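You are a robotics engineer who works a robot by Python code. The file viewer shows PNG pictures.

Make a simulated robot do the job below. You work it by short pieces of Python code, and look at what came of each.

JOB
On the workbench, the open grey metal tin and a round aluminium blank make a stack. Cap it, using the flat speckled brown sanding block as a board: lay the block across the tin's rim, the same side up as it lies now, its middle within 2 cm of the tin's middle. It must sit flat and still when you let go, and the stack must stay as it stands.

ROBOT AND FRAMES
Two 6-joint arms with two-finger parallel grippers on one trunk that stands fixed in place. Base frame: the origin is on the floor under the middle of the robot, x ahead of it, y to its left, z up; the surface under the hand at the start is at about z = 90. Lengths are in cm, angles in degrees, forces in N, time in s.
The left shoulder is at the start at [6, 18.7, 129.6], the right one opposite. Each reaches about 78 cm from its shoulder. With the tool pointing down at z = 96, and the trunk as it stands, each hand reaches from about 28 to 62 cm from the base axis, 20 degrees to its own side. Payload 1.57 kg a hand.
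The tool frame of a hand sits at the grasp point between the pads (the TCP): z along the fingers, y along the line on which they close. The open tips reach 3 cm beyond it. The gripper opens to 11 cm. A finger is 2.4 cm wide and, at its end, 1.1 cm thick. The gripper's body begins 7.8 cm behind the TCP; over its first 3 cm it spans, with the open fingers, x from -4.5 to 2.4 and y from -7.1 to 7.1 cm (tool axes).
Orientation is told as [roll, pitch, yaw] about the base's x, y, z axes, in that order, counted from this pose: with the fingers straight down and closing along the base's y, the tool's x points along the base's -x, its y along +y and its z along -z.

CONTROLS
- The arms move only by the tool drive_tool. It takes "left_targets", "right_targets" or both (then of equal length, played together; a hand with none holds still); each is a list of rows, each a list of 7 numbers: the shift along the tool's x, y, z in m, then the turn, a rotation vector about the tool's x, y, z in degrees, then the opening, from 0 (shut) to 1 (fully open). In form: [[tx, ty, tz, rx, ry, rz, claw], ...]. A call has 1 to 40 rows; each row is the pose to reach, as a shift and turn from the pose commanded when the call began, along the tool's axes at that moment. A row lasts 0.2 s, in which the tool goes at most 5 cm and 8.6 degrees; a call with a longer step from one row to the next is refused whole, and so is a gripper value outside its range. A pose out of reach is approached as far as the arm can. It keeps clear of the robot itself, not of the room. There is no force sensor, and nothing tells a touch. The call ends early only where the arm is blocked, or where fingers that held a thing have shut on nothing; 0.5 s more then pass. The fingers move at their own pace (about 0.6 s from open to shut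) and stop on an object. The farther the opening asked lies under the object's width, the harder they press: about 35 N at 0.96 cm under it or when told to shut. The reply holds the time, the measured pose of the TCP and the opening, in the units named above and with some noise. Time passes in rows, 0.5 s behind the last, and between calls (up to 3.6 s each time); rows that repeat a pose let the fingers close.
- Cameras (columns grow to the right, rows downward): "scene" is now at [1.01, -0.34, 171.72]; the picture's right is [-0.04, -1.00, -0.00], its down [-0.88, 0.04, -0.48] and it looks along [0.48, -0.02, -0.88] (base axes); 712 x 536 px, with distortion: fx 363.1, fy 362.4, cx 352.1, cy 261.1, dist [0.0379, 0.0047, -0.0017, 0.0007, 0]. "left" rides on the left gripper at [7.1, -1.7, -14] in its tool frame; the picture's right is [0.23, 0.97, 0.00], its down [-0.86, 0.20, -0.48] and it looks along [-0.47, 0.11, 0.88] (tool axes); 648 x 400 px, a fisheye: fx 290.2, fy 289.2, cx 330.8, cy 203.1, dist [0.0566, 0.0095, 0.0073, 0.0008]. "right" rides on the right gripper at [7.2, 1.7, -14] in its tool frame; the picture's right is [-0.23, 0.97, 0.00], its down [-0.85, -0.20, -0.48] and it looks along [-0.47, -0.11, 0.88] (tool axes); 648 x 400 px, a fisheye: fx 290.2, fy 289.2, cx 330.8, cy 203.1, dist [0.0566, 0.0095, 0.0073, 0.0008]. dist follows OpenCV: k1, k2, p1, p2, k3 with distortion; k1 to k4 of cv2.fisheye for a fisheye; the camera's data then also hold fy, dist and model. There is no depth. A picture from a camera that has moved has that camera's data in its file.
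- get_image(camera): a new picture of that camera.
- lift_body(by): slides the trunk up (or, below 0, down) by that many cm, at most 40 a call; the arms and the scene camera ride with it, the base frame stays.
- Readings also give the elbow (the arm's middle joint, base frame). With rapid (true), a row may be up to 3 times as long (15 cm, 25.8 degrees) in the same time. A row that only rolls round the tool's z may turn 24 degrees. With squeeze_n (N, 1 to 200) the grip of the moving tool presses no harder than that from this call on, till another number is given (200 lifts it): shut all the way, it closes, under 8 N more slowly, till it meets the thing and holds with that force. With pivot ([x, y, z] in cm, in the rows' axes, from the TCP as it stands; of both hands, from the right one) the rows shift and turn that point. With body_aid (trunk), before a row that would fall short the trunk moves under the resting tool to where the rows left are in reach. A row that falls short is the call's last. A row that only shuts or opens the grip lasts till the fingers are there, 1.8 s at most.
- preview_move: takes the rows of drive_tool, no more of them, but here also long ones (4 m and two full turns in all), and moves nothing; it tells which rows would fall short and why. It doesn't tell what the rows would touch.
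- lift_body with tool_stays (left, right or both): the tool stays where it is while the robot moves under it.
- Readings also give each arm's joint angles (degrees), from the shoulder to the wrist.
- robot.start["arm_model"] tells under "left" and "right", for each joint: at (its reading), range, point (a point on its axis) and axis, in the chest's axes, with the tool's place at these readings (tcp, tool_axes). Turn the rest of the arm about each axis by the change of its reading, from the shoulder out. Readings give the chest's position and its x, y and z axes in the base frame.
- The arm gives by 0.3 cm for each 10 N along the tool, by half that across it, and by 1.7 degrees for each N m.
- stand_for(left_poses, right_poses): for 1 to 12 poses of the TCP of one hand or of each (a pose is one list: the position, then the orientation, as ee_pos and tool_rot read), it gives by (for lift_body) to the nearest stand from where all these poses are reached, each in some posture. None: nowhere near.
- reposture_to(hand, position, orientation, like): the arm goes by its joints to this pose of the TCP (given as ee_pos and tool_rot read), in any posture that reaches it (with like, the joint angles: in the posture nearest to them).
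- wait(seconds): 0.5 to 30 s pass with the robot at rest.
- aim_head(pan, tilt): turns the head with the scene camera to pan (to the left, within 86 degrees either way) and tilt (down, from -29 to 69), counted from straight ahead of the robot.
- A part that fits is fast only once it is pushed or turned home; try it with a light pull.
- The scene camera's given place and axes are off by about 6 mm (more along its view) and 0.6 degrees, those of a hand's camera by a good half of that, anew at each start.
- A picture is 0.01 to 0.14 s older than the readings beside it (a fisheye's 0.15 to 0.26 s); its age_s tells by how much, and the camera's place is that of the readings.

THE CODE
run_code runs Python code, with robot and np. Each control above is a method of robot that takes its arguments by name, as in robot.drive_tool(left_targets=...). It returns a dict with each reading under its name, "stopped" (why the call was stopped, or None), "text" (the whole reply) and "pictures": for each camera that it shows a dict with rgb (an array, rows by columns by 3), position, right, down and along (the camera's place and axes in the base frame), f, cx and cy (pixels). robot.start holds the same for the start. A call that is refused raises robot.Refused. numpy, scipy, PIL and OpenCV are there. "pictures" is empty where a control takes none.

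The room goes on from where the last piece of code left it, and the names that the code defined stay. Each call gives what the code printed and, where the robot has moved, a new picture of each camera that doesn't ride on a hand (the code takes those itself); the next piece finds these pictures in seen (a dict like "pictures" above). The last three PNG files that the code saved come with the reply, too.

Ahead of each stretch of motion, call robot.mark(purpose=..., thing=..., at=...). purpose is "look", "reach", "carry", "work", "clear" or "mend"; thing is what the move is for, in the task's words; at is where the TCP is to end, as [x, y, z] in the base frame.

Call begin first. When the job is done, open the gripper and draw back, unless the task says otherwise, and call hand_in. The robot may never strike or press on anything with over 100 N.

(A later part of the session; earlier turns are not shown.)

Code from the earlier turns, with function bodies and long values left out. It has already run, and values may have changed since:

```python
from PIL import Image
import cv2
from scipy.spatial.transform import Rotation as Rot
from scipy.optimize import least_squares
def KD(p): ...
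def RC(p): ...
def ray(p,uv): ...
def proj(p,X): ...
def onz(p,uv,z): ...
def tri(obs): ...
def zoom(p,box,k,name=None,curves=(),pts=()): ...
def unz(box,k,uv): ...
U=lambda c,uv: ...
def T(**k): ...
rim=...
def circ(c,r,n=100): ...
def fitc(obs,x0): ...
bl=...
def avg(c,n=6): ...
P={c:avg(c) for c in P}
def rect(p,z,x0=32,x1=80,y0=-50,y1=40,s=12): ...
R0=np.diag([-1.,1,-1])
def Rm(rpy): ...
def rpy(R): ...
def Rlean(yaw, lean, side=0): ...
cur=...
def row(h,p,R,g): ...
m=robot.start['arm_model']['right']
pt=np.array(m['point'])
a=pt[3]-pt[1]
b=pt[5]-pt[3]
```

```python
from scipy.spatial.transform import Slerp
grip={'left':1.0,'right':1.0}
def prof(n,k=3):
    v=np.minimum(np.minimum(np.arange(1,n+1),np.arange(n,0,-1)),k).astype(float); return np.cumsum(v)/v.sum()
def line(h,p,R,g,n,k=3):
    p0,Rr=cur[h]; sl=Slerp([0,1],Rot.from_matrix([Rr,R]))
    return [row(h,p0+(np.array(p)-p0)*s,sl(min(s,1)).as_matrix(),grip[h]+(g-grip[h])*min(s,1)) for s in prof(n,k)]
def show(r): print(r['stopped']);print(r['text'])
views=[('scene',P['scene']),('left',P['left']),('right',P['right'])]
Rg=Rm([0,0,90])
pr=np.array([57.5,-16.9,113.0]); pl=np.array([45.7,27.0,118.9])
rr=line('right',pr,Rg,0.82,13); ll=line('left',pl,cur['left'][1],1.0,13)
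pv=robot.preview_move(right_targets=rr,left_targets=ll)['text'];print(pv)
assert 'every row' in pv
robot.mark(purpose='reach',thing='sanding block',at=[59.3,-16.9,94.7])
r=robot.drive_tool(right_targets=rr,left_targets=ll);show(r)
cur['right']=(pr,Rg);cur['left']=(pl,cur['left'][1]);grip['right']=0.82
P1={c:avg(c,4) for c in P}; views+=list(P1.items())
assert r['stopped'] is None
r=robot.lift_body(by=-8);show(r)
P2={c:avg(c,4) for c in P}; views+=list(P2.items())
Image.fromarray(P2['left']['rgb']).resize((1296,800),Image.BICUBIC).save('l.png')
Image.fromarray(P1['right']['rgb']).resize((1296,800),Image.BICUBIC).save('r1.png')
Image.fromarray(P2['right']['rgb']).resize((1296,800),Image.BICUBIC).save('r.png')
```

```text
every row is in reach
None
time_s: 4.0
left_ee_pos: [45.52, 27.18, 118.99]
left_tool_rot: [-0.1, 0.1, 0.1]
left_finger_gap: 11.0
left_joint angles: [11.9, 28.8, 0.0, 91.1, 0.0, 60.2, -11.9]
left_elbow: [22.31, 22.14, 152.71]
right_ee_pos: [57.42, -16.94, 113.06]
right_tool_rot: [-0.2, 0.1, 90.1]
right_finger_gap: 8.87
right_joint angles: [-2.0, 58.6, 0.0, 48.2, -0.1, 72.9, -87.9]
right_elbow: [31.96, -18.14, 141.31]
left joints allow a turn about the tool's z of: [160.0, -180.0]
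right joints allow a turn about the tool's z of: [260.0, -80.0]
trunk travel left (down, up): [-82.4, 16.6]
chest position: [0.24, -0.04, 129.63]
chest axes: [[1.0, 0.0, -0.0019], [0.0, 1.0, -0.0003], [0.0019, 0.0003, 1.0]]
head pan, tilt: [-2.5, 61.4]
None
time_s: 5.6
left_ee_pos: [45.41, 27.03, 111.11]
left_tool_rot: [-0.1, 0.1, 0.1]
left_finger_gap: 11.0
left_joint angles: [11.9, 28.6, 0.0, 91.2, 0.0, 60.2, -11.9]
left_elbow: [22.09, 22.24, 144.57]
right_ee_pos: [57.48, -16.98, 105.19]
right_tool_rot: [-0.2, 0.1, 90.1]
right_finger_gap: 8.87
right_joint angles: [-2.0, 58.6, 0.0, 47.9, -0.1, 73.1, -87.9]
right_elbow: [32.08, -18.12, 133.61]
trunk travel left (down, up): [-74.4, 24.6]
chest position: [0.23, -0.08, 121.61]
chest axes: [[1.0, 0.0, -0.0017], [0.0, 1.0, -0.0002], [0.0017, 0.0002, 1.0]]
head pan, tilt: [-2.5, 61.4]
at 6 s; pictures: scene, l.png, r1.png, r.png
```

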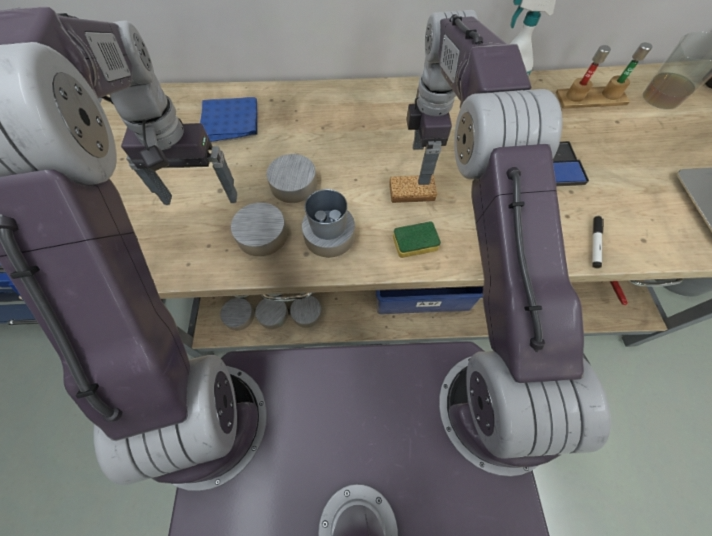

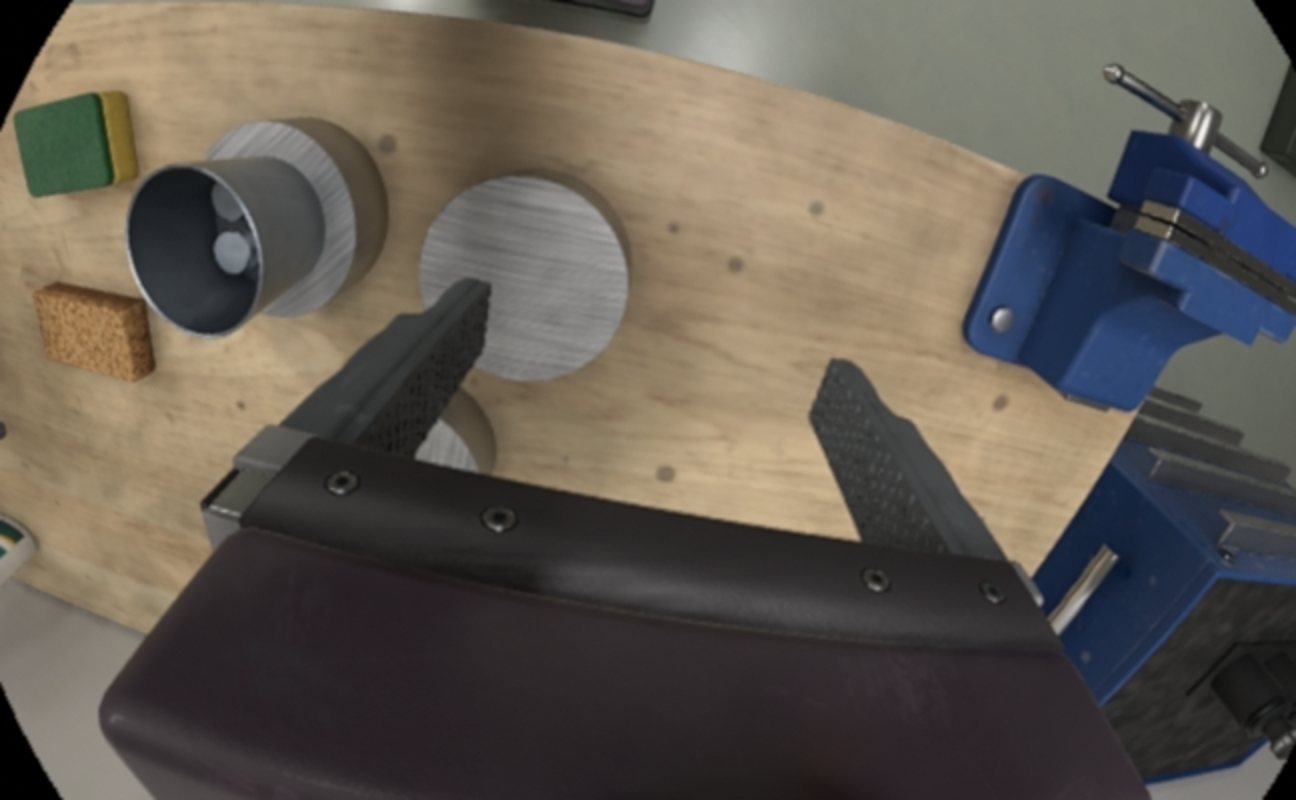

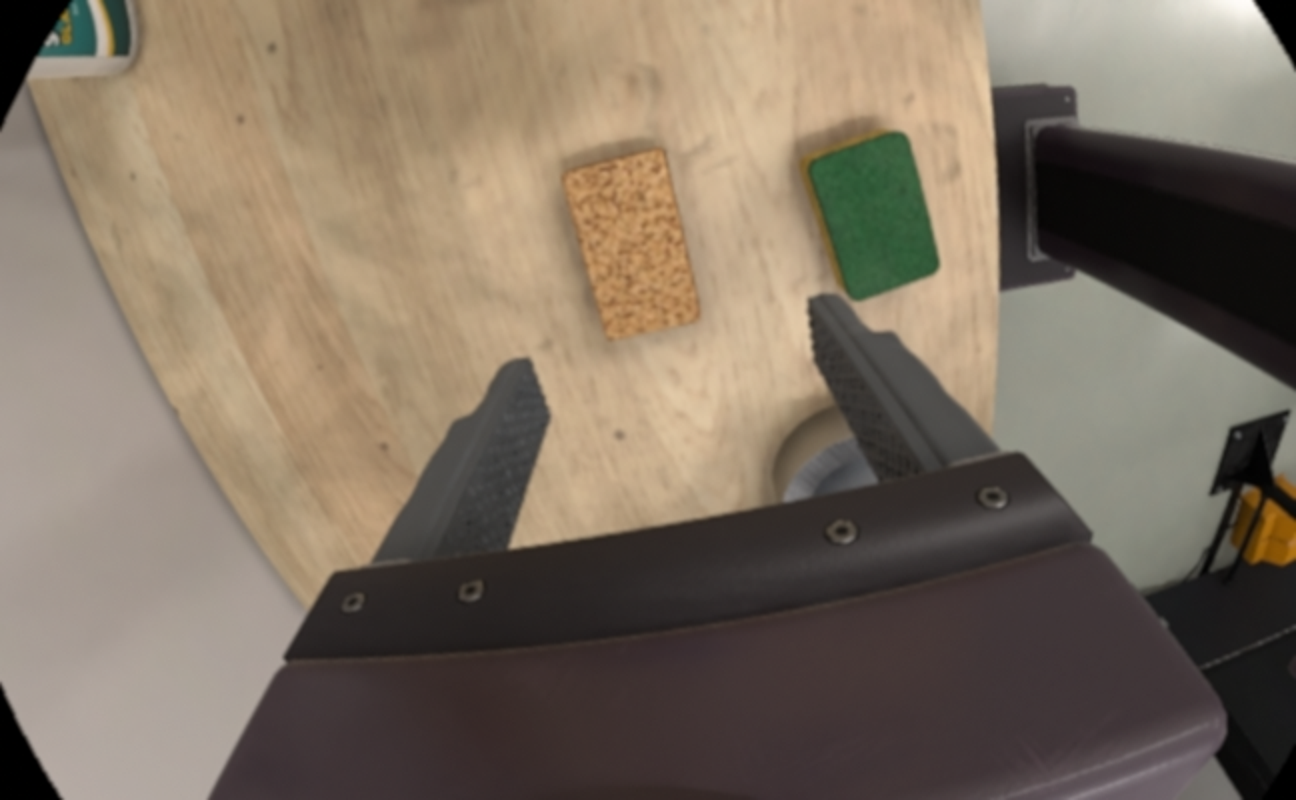

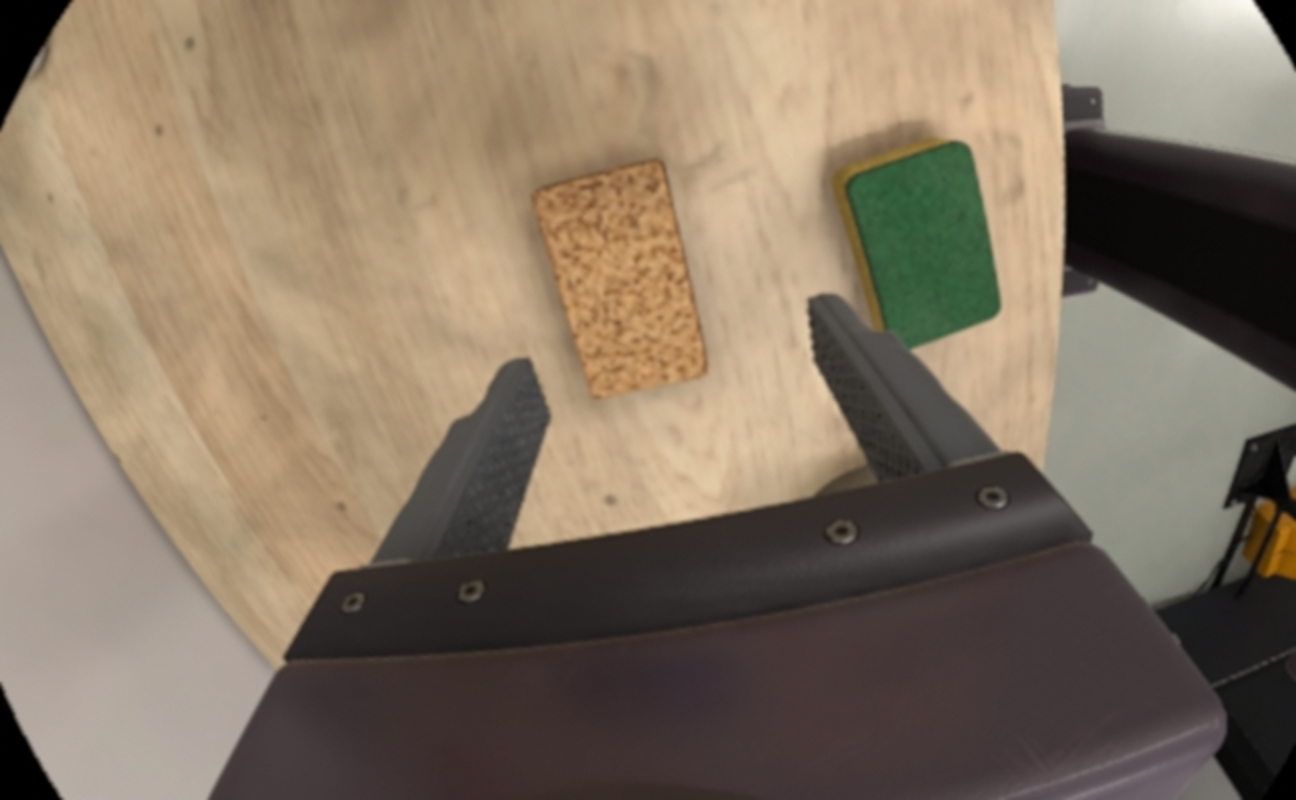

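```python
S=8;X0,X1,Y0,Y1=34,90,-55,45
def hp(p,z):
    g=np.log(cv2.cvtColor(rect(p,z,X0,X1,Y0,Y1,S),cv2.COLOR_RGB2GRAY).astype(np.float32)+5)
    return cv2.GaussianBlur(g,(0,0),1.2)-cv2.GaussianBlur(g,(0,0),6)
def woodmask(p,z):
    a=cv2.GaussianBlur(rect(p,z,X0,X1,Y0,Y1,S),(0,0),3).astype(float)
    r,g,b=a[...,0],a[...,1],a[...,2]
    m=(r>105)&(r/(b+1)>1.12)&(r/(b+1)<1.75)&(r>=g)
    return cv2.erode(m.astype(np.uint8),np.ones((49,49),np.uint8))>0
H=[hp(p,91.2) for c,p in views]; M=[woodmask(p,91.2) for c,p in views]
def match(i,j,r,c,w=16,s=20):
    t=H[i][r-w:r+w+1,c-w:c+w+1]; a=H[j][r-w-s:r+w+s+1,c-w-s:c+w+s+1]
    m=cv2.matchTemplate(a,t,cv2.TM_CCOEFF_NORMED); _,v,_,(x,y)=cv2.minMaxLoc(m)
    if v<0.75 or x in(0,2*s) or y in (0,2*s): return None
    dx=0.5*(m[y,x-1]-m[y,x+1])/(m[y,x-1]-2*v+m[y,x+1]);dy=0.5*(m[y-1,x]-m[y+1,x])/(m[y-1,x]-2*v+m[y+1,x])
    return r+y+dy-s,c+x+dx-s
tracks=[];used=np.zeros_like(M[0],np.uint8)
for ref in (2,1,5,4):
    mk=(M[ref]&(used==0)).astype(np.uint8); mk[:37]=0;mk[-37:]=0;mk[:,:37]=0;mk[:,-37:]=0
    q=cv2.goodFeaturesToTrack(H[ref],120,0.003,20,mask=mk,blockSize=13)
    for c,r in q.reshape(-1,2).astype(int):
        o=[(ref,(r,c))]
        for j in range(9):
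            if j!=ref and M[j][r,c]:
                m=match(ref,j,r,c)
                if m: o.append((j,m))
        if len(o)>=3:
            tracks.append(([X1-r/S,Y1-c/S],[(j,proj(views[j][1],[X1-a/S,Y1-b/S,91.2])[0]) for j,(a,b) in o])); cv2.circle(used,(int(c),int(r)),20,1,-1)
print(len(tracks),np.bincount([j for t in tracks for j,_ in t[1]]))
ci={'scene':0,'left':1,'right':2}
def corr(p,e):
    q=dict(p);R=RC(p); q['position']=p['position']+e[:3]@R
    R2=Rot.from_rotvec(e[3:],degrees=True).as_matrix()@R; q['right'],q['down'],q['along']=R2; return q
byv=[([k for k,t in enumerate(tracks) for j,_ in t[1] if j==v],np.array([uv for t in tracks for j,uv in t[1] if j==v])) for v in range(9)]
sig=np.array([[.5,.5,1.2,.5,.5,.5],[.25,.25,.4,.3,.3,.3],[.25,.25,.4,.3,.3,.3]]); sv=np.array([.05]*3+[.06]*3)
W=[np.ones(len(b[0])) for b in byv]
def unpack(x): return x[0],x[1:19].reshape(3,6),x[19:73].reshape(9,6)
def resid(x):
    z,E,V=unpack(x); pts=[];acc=np.zeros((len(tracks),2));n=np.zeros(len(tracks));ws=[]
    for v,(c,p) in enumerate(views):
        X=onz(corr(p,E[ci[c]]+V[v]),byv[v][1],z); w=p['f']/np.linalg.norm(X-p['position'],axis=1)
        pts.append(X[:,:2]);ws.append(w); acc[byv[v][0]]+=X[:,:2]*((w*W[v])**2)[:,None];n[byv[v][0]]+=(w*W[v])**2
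    acc/=n[:,None]
    return [(pts[v]-acc[byv[v][0]])*ws[v][:,None] for v in range(9)]
def F(x):
    z,E,V=unpack(x); return np.r_[np.concatenate([(r*w[:,None]).ravel() for r,w in zip(resid(x),W)])/0.35,(E/sig).ravel(),(V/sv).ravel()]
x=np.r_[91.2,np.zeros(72)]
for it in range(4):
    s=least_squares(F,x);x=s.x; rs=resid(x); W=[1/np.sqrt(1+(np.linalg.norm(r,axis=1)/0.5)**2) for r in rs]
zt,E,V=unpack(x); sd=np.sqrt(np.diag(np.linalg.inv(s.jac.T@s.jac)))
print('table',zt,sd[0]);print(E.round(2));print(sd[1:19].reshape(3,6).round(2));print([np.median(np.linalg.norm(r,axis=1)).round(2) for r in rs])
CV=[corr(p,E[ci[c]]+V[v]) for v,(c,p) in enumerate(views)]
C0=dict(zip(('scene','left','right'),CV[:3]))
print('rim',fitc([(C0[c],U(c,rim[c])) for c in C0],[47,3,103,4]))
print('blank',fitc([(C0[c],U(c,bl[c])) for c in C0],[47,3,95,6]))
cs={'FL':dict(scene=(832,152),left=(400,765),right=(466,858)),'FR':dict(scene=(1198,136),left=(78,695),right=(120,920)),'NR':dict(scene=(1222,303),left=(64,505),right=(88,752)),'NL':dict(scene=(850,320),left=(396,562),right=(443,682))}
ex={'FL':[(5,(611,342)),(8,(594,400)),(7,(137,382))],'FR':[(5,(562,174)),(8,(531,190)),(7,(46,359))],'NR':[(5,(664,147)),(8,(662,157)),(7,(33,293))],'NL':[(5,(702,320)),(8,(710,375)),(7,(120,309))]}
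for k in cs:
    X,e=tri([(C0[c],U(c,uv)) for c,uv in cs[k].items()]+[(CV[v],unz((0,0),2,uv)) for v,uv in ex[k]]);print(k,X.round(2),e)
```

```text
138 [ 81  65  71  78 103  66  58  68  51]
table 89.63401073423975 0.2569033113860919
[[-0.47  0.19  0.8   0.26  0.27 -0.07]
 [ 0.22  0.15  0.07 -0.07 -0.3  -0.11]
 [-0.31 -0.19 -0.04 -0.02  0.05  0.26]]
[[0.17 0.16 0.27 0.07 0.1  0.13]
 [0.11 0.14 0.22 0.06 0.08 0.13]
 [0.08 0.13 0.22 0.07 0.09 0.13]]
[np.float64(0.09), np.float64(0.09), np.float64(0.08), np.float64(0.08), np.float64(0.08), np.float64(0.1), np.float64(0.08), np.float64(0.12), np.float64(0.12)]
rim (array([ 47.87,   4.06, 101.24,   4.41]), np.float64(0.052))
blank (array([47.92,  4.1 , 94.13,  5.97]), np.float64(0.101))
FL [ 62.82 -11.49  92.42] [array([-0.1,  0. ]), array([0.2, 0.2]), array([ 0.3, -0.8]), array([-1.3, -0.1]), array([0.1, 0.1]), array([-0.8, -0.1])]
FR [ 62.78 -22.52  92.45] [array([-0. ,  0.2]), array([-0.5, -0. ]), array([0.3, 0.2]), array([-0.7, -0.4]), array([-0.2,  1.2]), array([ 0.1, -0.7])]
NR [ 56.77 -22.46  92.35] [array([0.2, 0.1]), array([-0.4, -0.9]), array([-0.3, -0.2]), array([-1.3,  1. ]), array([-1.3,  1.9]), array([-0.4, -0.7])]
NL [ 56.68 -11.6   92.46] [array([ 0.3, -0.1]), array([-0.4, -0.3]), array([ 0.4, -0.7]), array([-0.1,  0.2]), array([-0.2, -0. ]), array([0.3, 0.6])]
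at 6 s; pictures: none, as the robot has not moved
```

```python
sv=np.array([.09]*3+[.1]*3)
s2=least_squares(F,x); print('looser',s2.x[0],np.sqrt(np.linalg.inv(s2.jac.T@s2.jac)[0,0]),s2.x[1:19].reshape(3,6).round(2))
def box(c,w,l,z0,z1,a=0):
    R=Rot.from_euler('z',a,degrees=True).as_matrix()[:2,:2]
    q=np.array([[-w,-l],[w,-l],[w,l],[-w,l]])/2@R.T+c
    return [np.c_[q,[z0]*4],np.c_[q,[z1]*4]]
stack=[circ([47.87,4.06,101.24],4.41),circ([47.9,4.08,94.13],5.9),circ([47.9,4.08,89.63],5.9)]
bx=box([59.76,-17.02],6.05,10.95,89.63,92.42)
zoom(CV[7],(5,40,205,200),6,'l.png',stack+bx)
zoom(CV[6],(295,165,445,265),9,'s.png',stack+bx)
pt_,Rt=np.array(r['right_ee_pos']) if isinstance(r,dict) else np.array([57.48,-16.98,105.19]),Rm([-0.2,0.1,90.1])
fg=[pt_+np.array([[1.2,sg*4.435,3],[-1.2,sg*4.435,3],[-1.2,sg*4.435,-3],[1.2,sg*4.435,-3]])@Rt.T for sg in (1,-1)]
zoom(CV[8],(200,60,470,270),5,'r.png',bx+fg);
```

```text
looser 89.70365905024367 0.2788236364990346 [[-0.45  0.15  0.88  0.28  0.26 -0.09]
 [ 0.15  0.14  0.06 -0.09 -0.29 -0.12]
 [-0.28 -0.19 -0.05 -0.03  0.03  0.24]]
at 6 s; pictures: l.png, s.png, r.png
```

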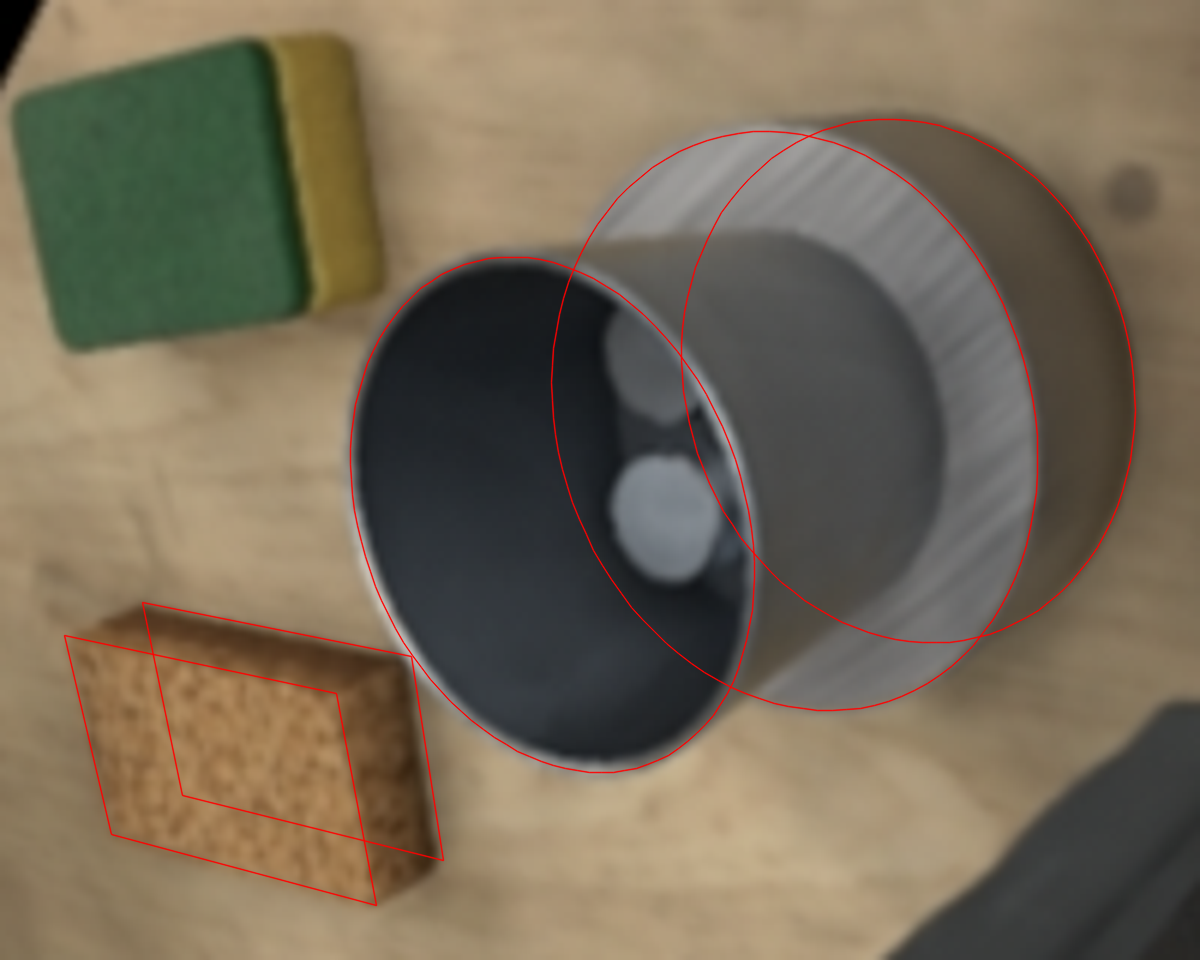

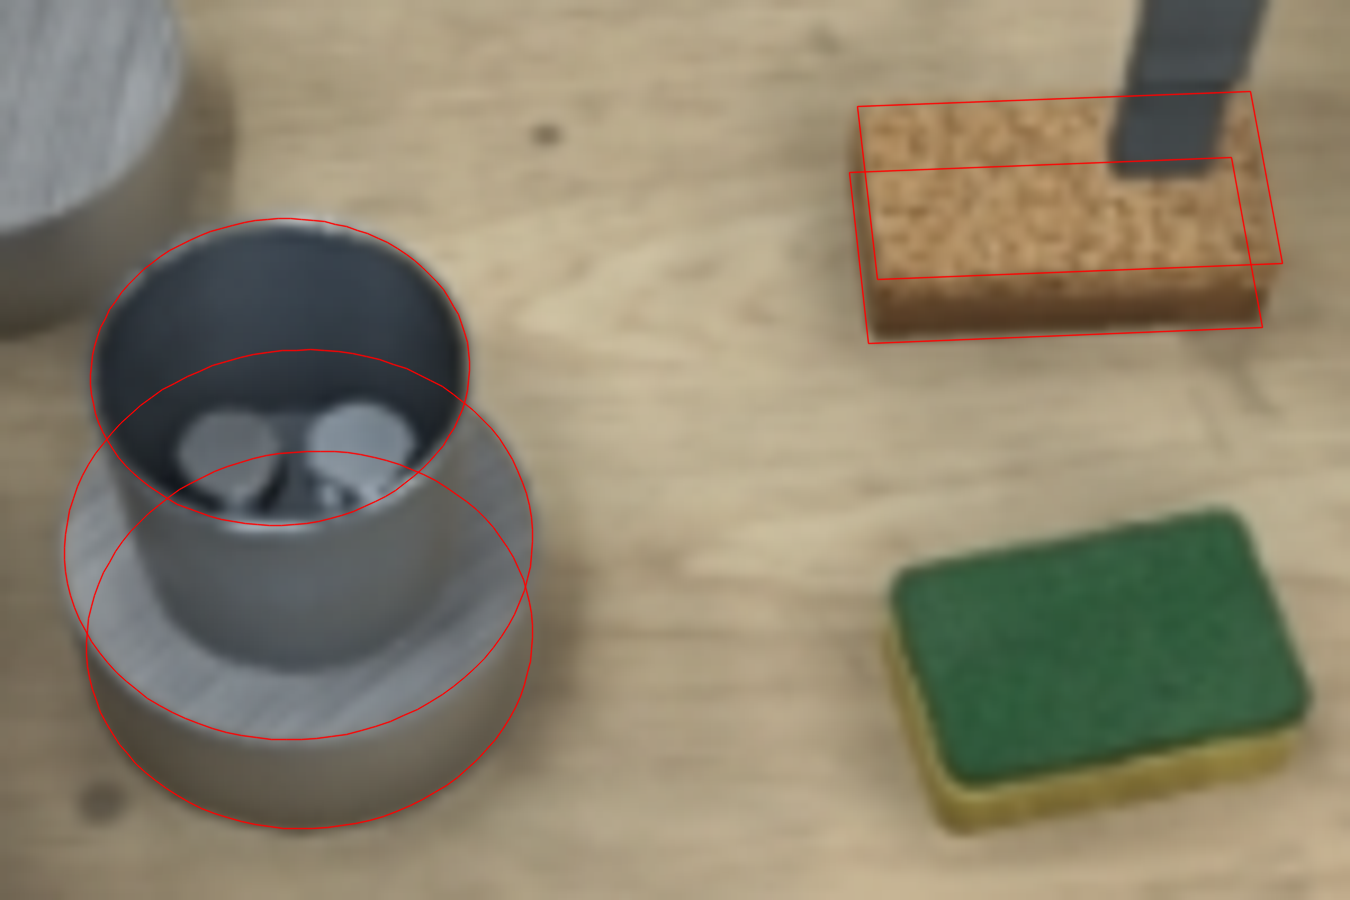

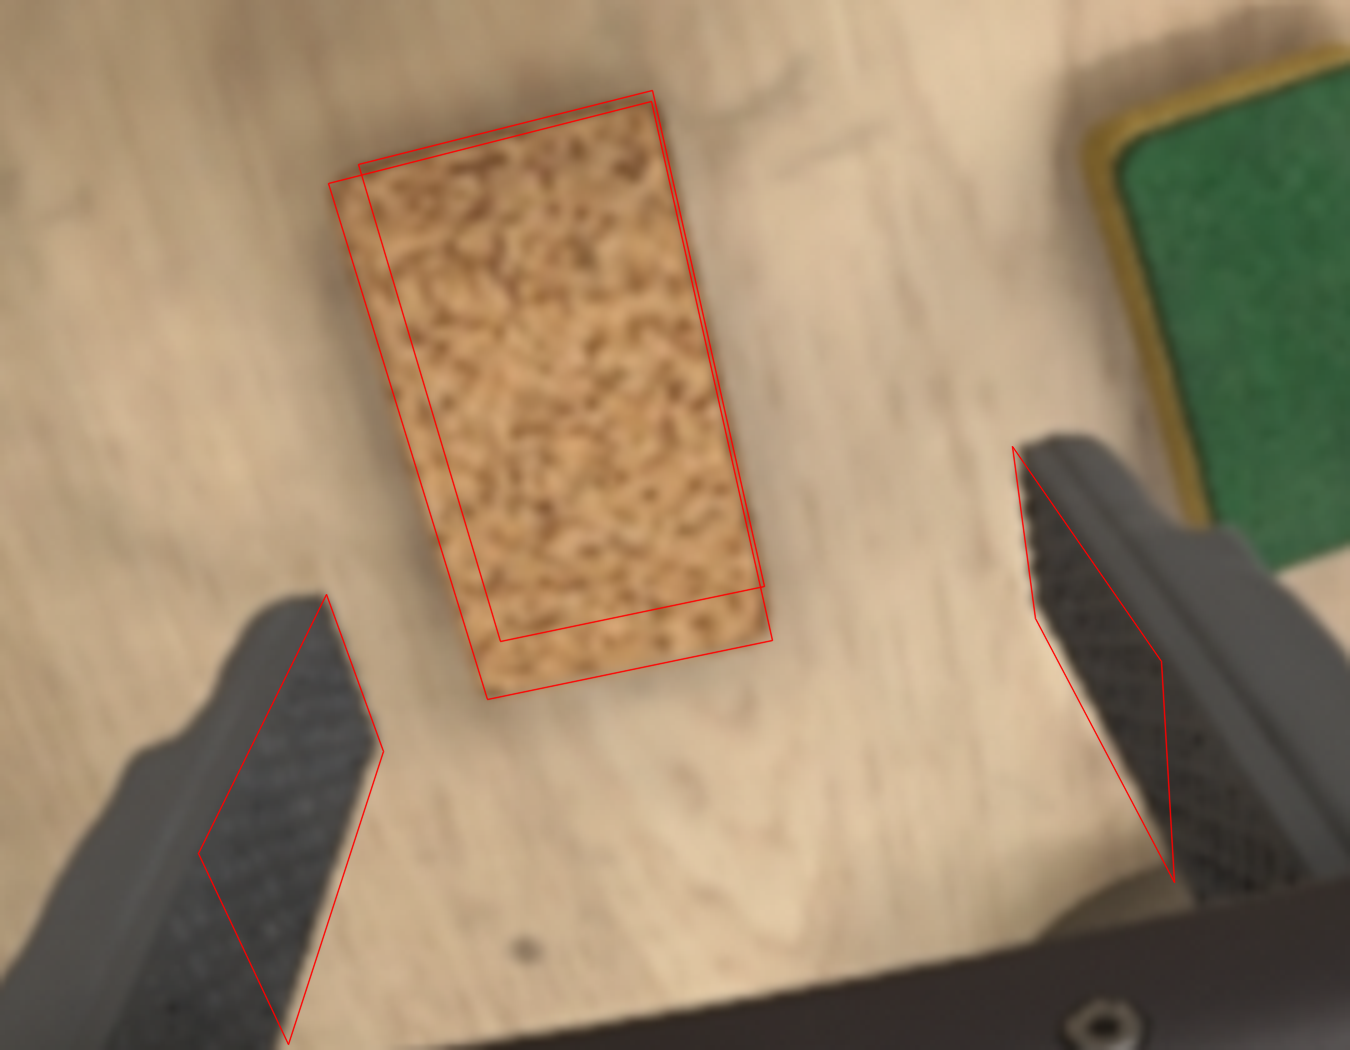

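```python
cur['right']=(np.array([57.46,-16.95,105.1]),Rm([-0.1,0.05,90.05])); cur['left']=(pl-[0,0,8],cur['left'][1])
def bez(h,ctrl,R,g,n=None,ss=None,k=3,rend=1.0):
    from scipy.special import comb
    p0,Rr=cur[h]; C=np.array([p0]+list(ctrl),float); d=len(C)-1
    t=np.linspace(0,1,400); Q=sum(comb(d,i)*((1-t)**(d-i)*t**i)[:,None]*C[i] for i in range(d+1))
    L=np.r_[0,np.cumsum(np.linalg.norm(np.diff(Q,axis=0),axis=1))]; L/=L[-1]
    sl=Slerp([0,1],Rot.from_matrix([Rr,R])); ss=prof(n,k) if ss is None else ss
    ps=[np.array([np.interp(s,L,Q[:,i]) for i in range(3)]) for s in ss]
    return [row(h,p,sl(min(s/rend,1)).as_matrix(),g) for p,s in zip(ps,ss)],np.array(ps)
pg=np.array([59.72,-17.0,93.5]); Rg=Rlean(90,1.0)
v=np.array([1,2,2.5,2.5,2.2,1.6,1,0.5]);rows,ps=bez('right',[[59.72,-17,102],[59.72,-17,99],pg],Rg,0.82,ss=np.cumsum(v)/v.sum(),rend=0.4)
print(ps.round(2))
pv=robot.preview_move(right_targets=rows)['text'];print(pv);assert 'every row' in pv
robot.mark(purpose='reach',thing='sanding block',at=list(pg))
r=robot.drive_tool(right_targets=rows);show(r); cur['right']=(pg,Rg)
P3={c:avg(c,3) for c in P}; r3=r
assert r['stopped'] is None and np.linalg.norm(np.array(r['right_ee_pos'])-pg)<0.5
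r=robot.drive_tool(right_targets=[[0,0,0,0,0,0,0]],squeeze_n=18);show(r); grip['right']=0; r4=r
P4={c:avg(c,3) for c in P}
Image.fromarray(P3['right']['rgb']).resize((1296,800),Image.BICUBIC).save('r1.png')
Image.fromarray(P4['right']['rgb']).resize((1296,800),Image.BICUBIC).save('r.png')
zoom(corr(P4['left'],E[1]),(0,100,140,220),8,'l.png',bx);
```

```text
[[ 57.97 -16.96 104.35]
 [ 58.78 -16.98 102.73]
 [ 59.38 -16.99 100.55]
 [ 59.63 -17.    98.3 ]
 [ 59.71 -17.    96.31]
 [ 59.72 -17.    94.86]
 [ 59.72 -17.    93.95]
 [ 59.72 -17.    93.5 ]]
every row is in reach
None
time_s: 7.6
left_ee_pos: [45.49, 27.09, 111.08]
left_tool_rot: [-0.1, 0.1, 0.1]
left_finger_gap: 11.0
left_joint angles: [11.9, 28.7, 0.0, 91.1, 0.0, 60.2, -11.9]
left_elbow: [22.09, 22.24, 144.57]
right_ee_pos: [59.99, -16.99, 93.58]
right_tool_rot: [-0.8, 0.0, 90.0]
right_finger_gap: 8.87
right_joint angles: [-1.8, 78.5, 0.0, 32.6, 0.0, 67.9, -88.2]
right_elbow: [34.92, -17.96, 123.98]
right joints allow a turn about the tool's z of: [260.0, -80.0]
trunk travel left (down, up): [-74.4, 24.6]
chest position: [0.27, -0.07, 121.61]
chest axes: [[1.0, 0.0, -0.0021], [0.0, 1.0, -0.0003], [0.0021, 0.0003, 1.0]]
head pan, tilt: [-2.5, 61.4]
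None
time_s: 9.3
left_ee_pos: [45.49, 27.09, 111.07]
left_tool_rot: [-0.1, 0.1, 0.1]
left_finger_gap: 11.0
left_joint angles: [11.9, 28.7, 0.0, 91.1, 0.0, 60.2, -11.9]
left_elbow: [22.09, 22.24, 144.57]
right_ee_pos: [59.96, -16.94, 93.61]
right_tool_rot: [-0.8, 0.1, 90.0]
right_finger_gap: 6.12
right_joint angles: [-1.9, 78.4, 0.0, 32.7, -0.1, 67.9, -88.0]
right_elbow: [34.92, -17.96, 123.98]
right joints allow a turn about the tool's z of: [260.0, -80.0]
trunk travel left (down, up): [-74.4, 24.6]
chest position: [0.28, -0.06, 121.61]
chest axes: [[1.0, 0.0, -0.0021], [0.0, 1.0, -0.0003], [0.0021, 0.0003, 1.0]]
head pan, tilt: [-2.5, 61.4]
at 9 s; pictures: scene, r1.png, r.png, l.png
```

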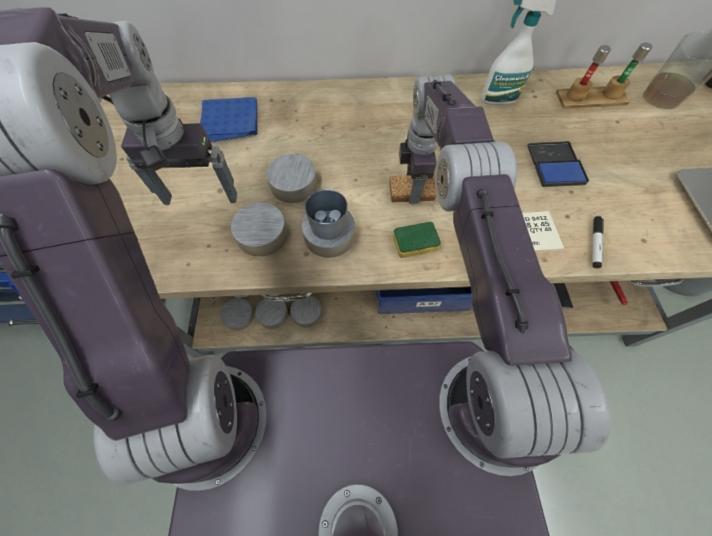

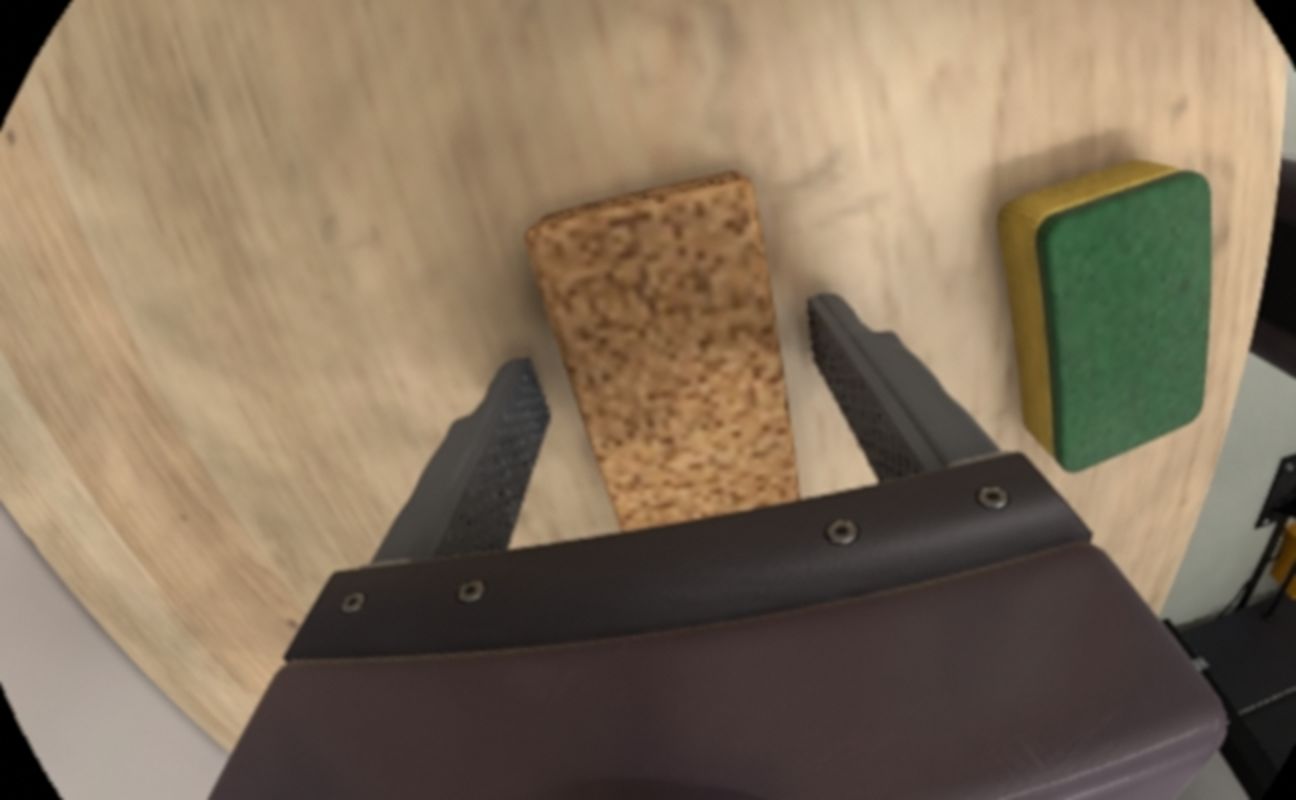

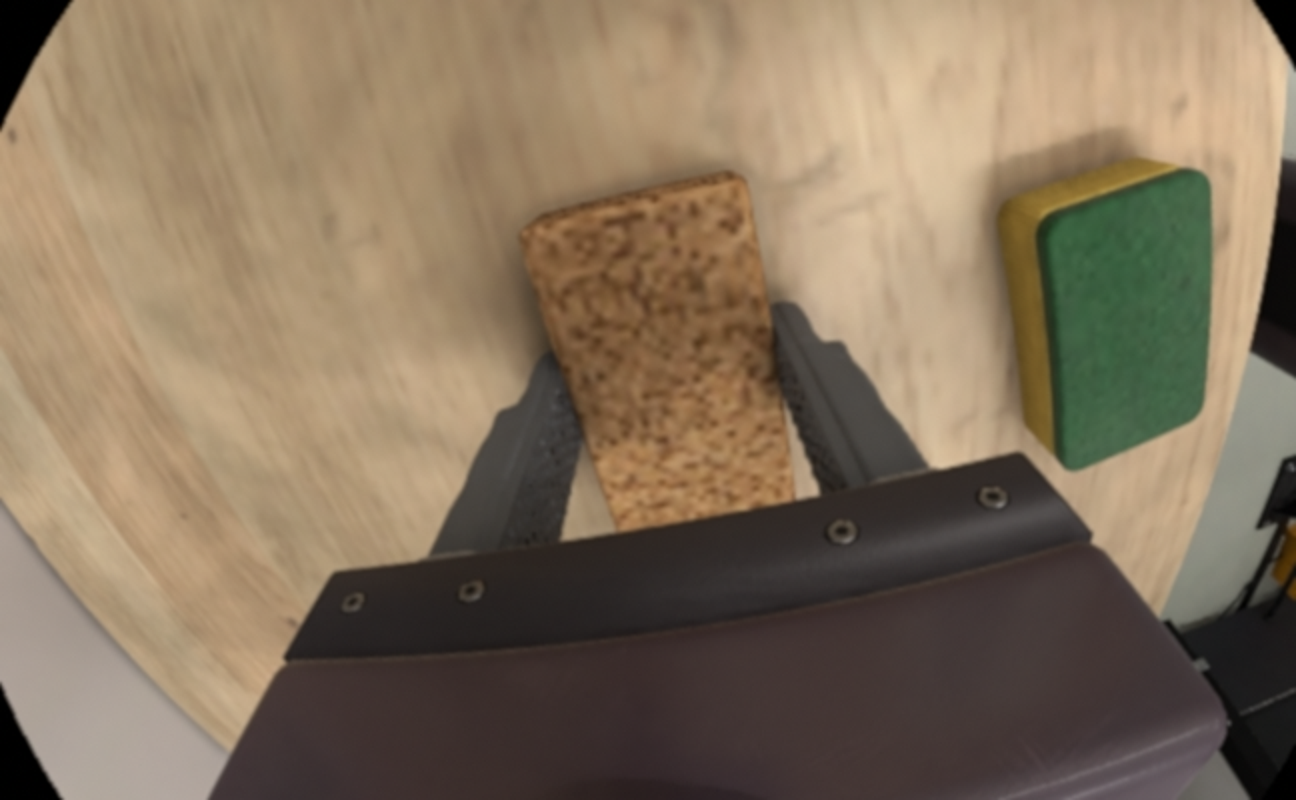

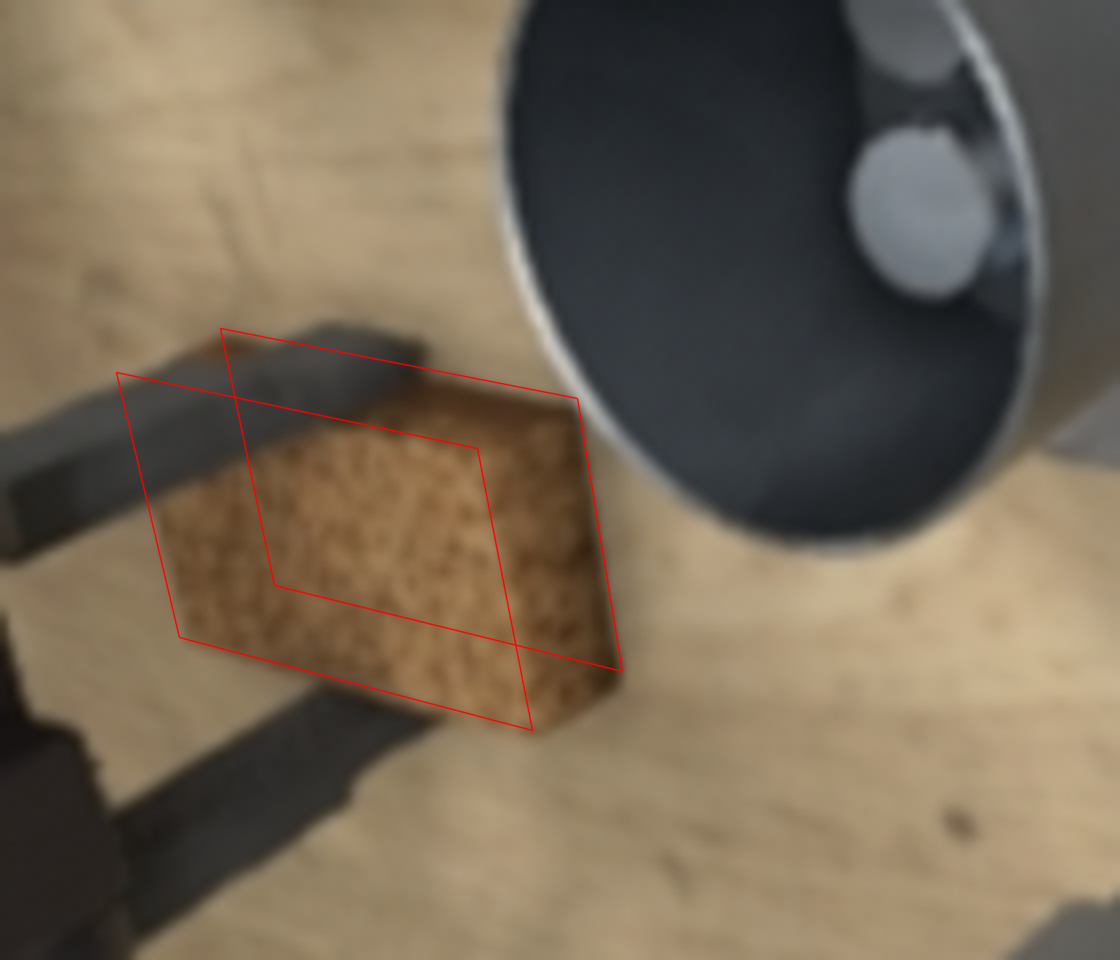

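```python
pa=np.array([47.85,4.06,106.6]); Rp=Rlean(90,0.1)
v=np.array([0.7,1.5,2.4,3.2,3.6,3.6,3.6,3.6,3.6,3.4,3,2.5,2,1.4,0.9,0.5])
rows,ps=bez('right',[[59.5,-17,104],[57,-16,112],[47.85,4.06,113],[47.85,4.06,111],pa],Rp,0,ss=np.cumsum(v)/v.sum())
print(ps.round(1))
pv=robot.preview_move(right_targets=rows)['text'];print(pv);assert 'every row' in pv
robot.mark(purpose='carry',thing='sanding block',at=[47.85,4.06,105.15])
r=robot.drive_tool(right_targets=rows);show(r); cur['right']=(pa,Rp); r5=r
P5={c:avg(c,4) for c in P}
t=np.array(r['right_ee_pos']); dz=t[2]-93.6
bx2=box(t[:2]+[0,-0.05],6.1,10.95,89.63+dz,92.42+dz)
zoom(corr(P5['left'],E[1]+V[7]),(5,40,205,200),6,'l.png',stack+bx2)
zoom(corr(P5['scene'],E[0]+V[6]),(275,155,385,265),9,'s.png',stack+bx2)
zoom(corr(P5['right'],E[2]),(200,60,470,270),5,'r.png',stack+bx2);
```

```text
[[ 59.7 -17.   94.2]
 [ 59.6 -17.   95.6]
 [ 59.4 -16.8  97.8]
 [ 58.9 -16.3 100.7]
 [ 58.  -15.  103.7]
 [ 56.8 -13.1 106.2]
 [ 55.4 -10.7 108.2]
 [ 53.9  -8.  109.5]
 [ 52.4  -5.1 110.4]
 [ 50.9  -2.3 110.9]
 [ 49.7   0.3 110.8]
 [ 48.7   2.3 110.3]
 [ 48.    3.6 109.2]
 [ 47.9   4.  107.9]
 [ 47.9   4.1 107.1]
 [ 47.8   4.1 106.6]]
every row is in reach
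stopped in row 8 (right hand): the held thing left the tool; the commanded pose is now the measured one
time_s: 11.4
left_ee_pos: [45.51, 27.13, 111.06]
left_tool_rot: [-0.1, 0.1, 0.1]
left_finger_gap: 11.0
left_joint angles: [11.9, 28.8, 0.0, 90.9, 0.0, 60.3, -11.9]
left_elbow: [22.09, 22.24, 144.57]
right_ee_pos: [54.33, -8.54, 109.28]
right_tool_rot: [-0.7, 0.1, 89.9]
right_finger_gap: 4.63
right_joint angles: [-11.9, 49.1, 0.0, 57.8, -0.2, 72.3, -77.9]
right_elbow: [29.55, -13.98, 137.91]
right joints allow a turn about the tool's z of: [250.0, -90.0]
trunk travel left (down, up): [-74.4, 24.6]
chest position: [0.24, -0.03, 121.61]
chest axes: [[1.0, -0.0001, -0.0018], [0.0001, 1.0, -0.0006], [0.0018, 0.0006, 1.0]]
head pan, tilt: [-2.5, 61.4]
stopped in row 8 (right hand): the held thing left the tool; the commanded pose is now the measured one
at 13 s; pictures: scene, l.png, s.png, r.png
```

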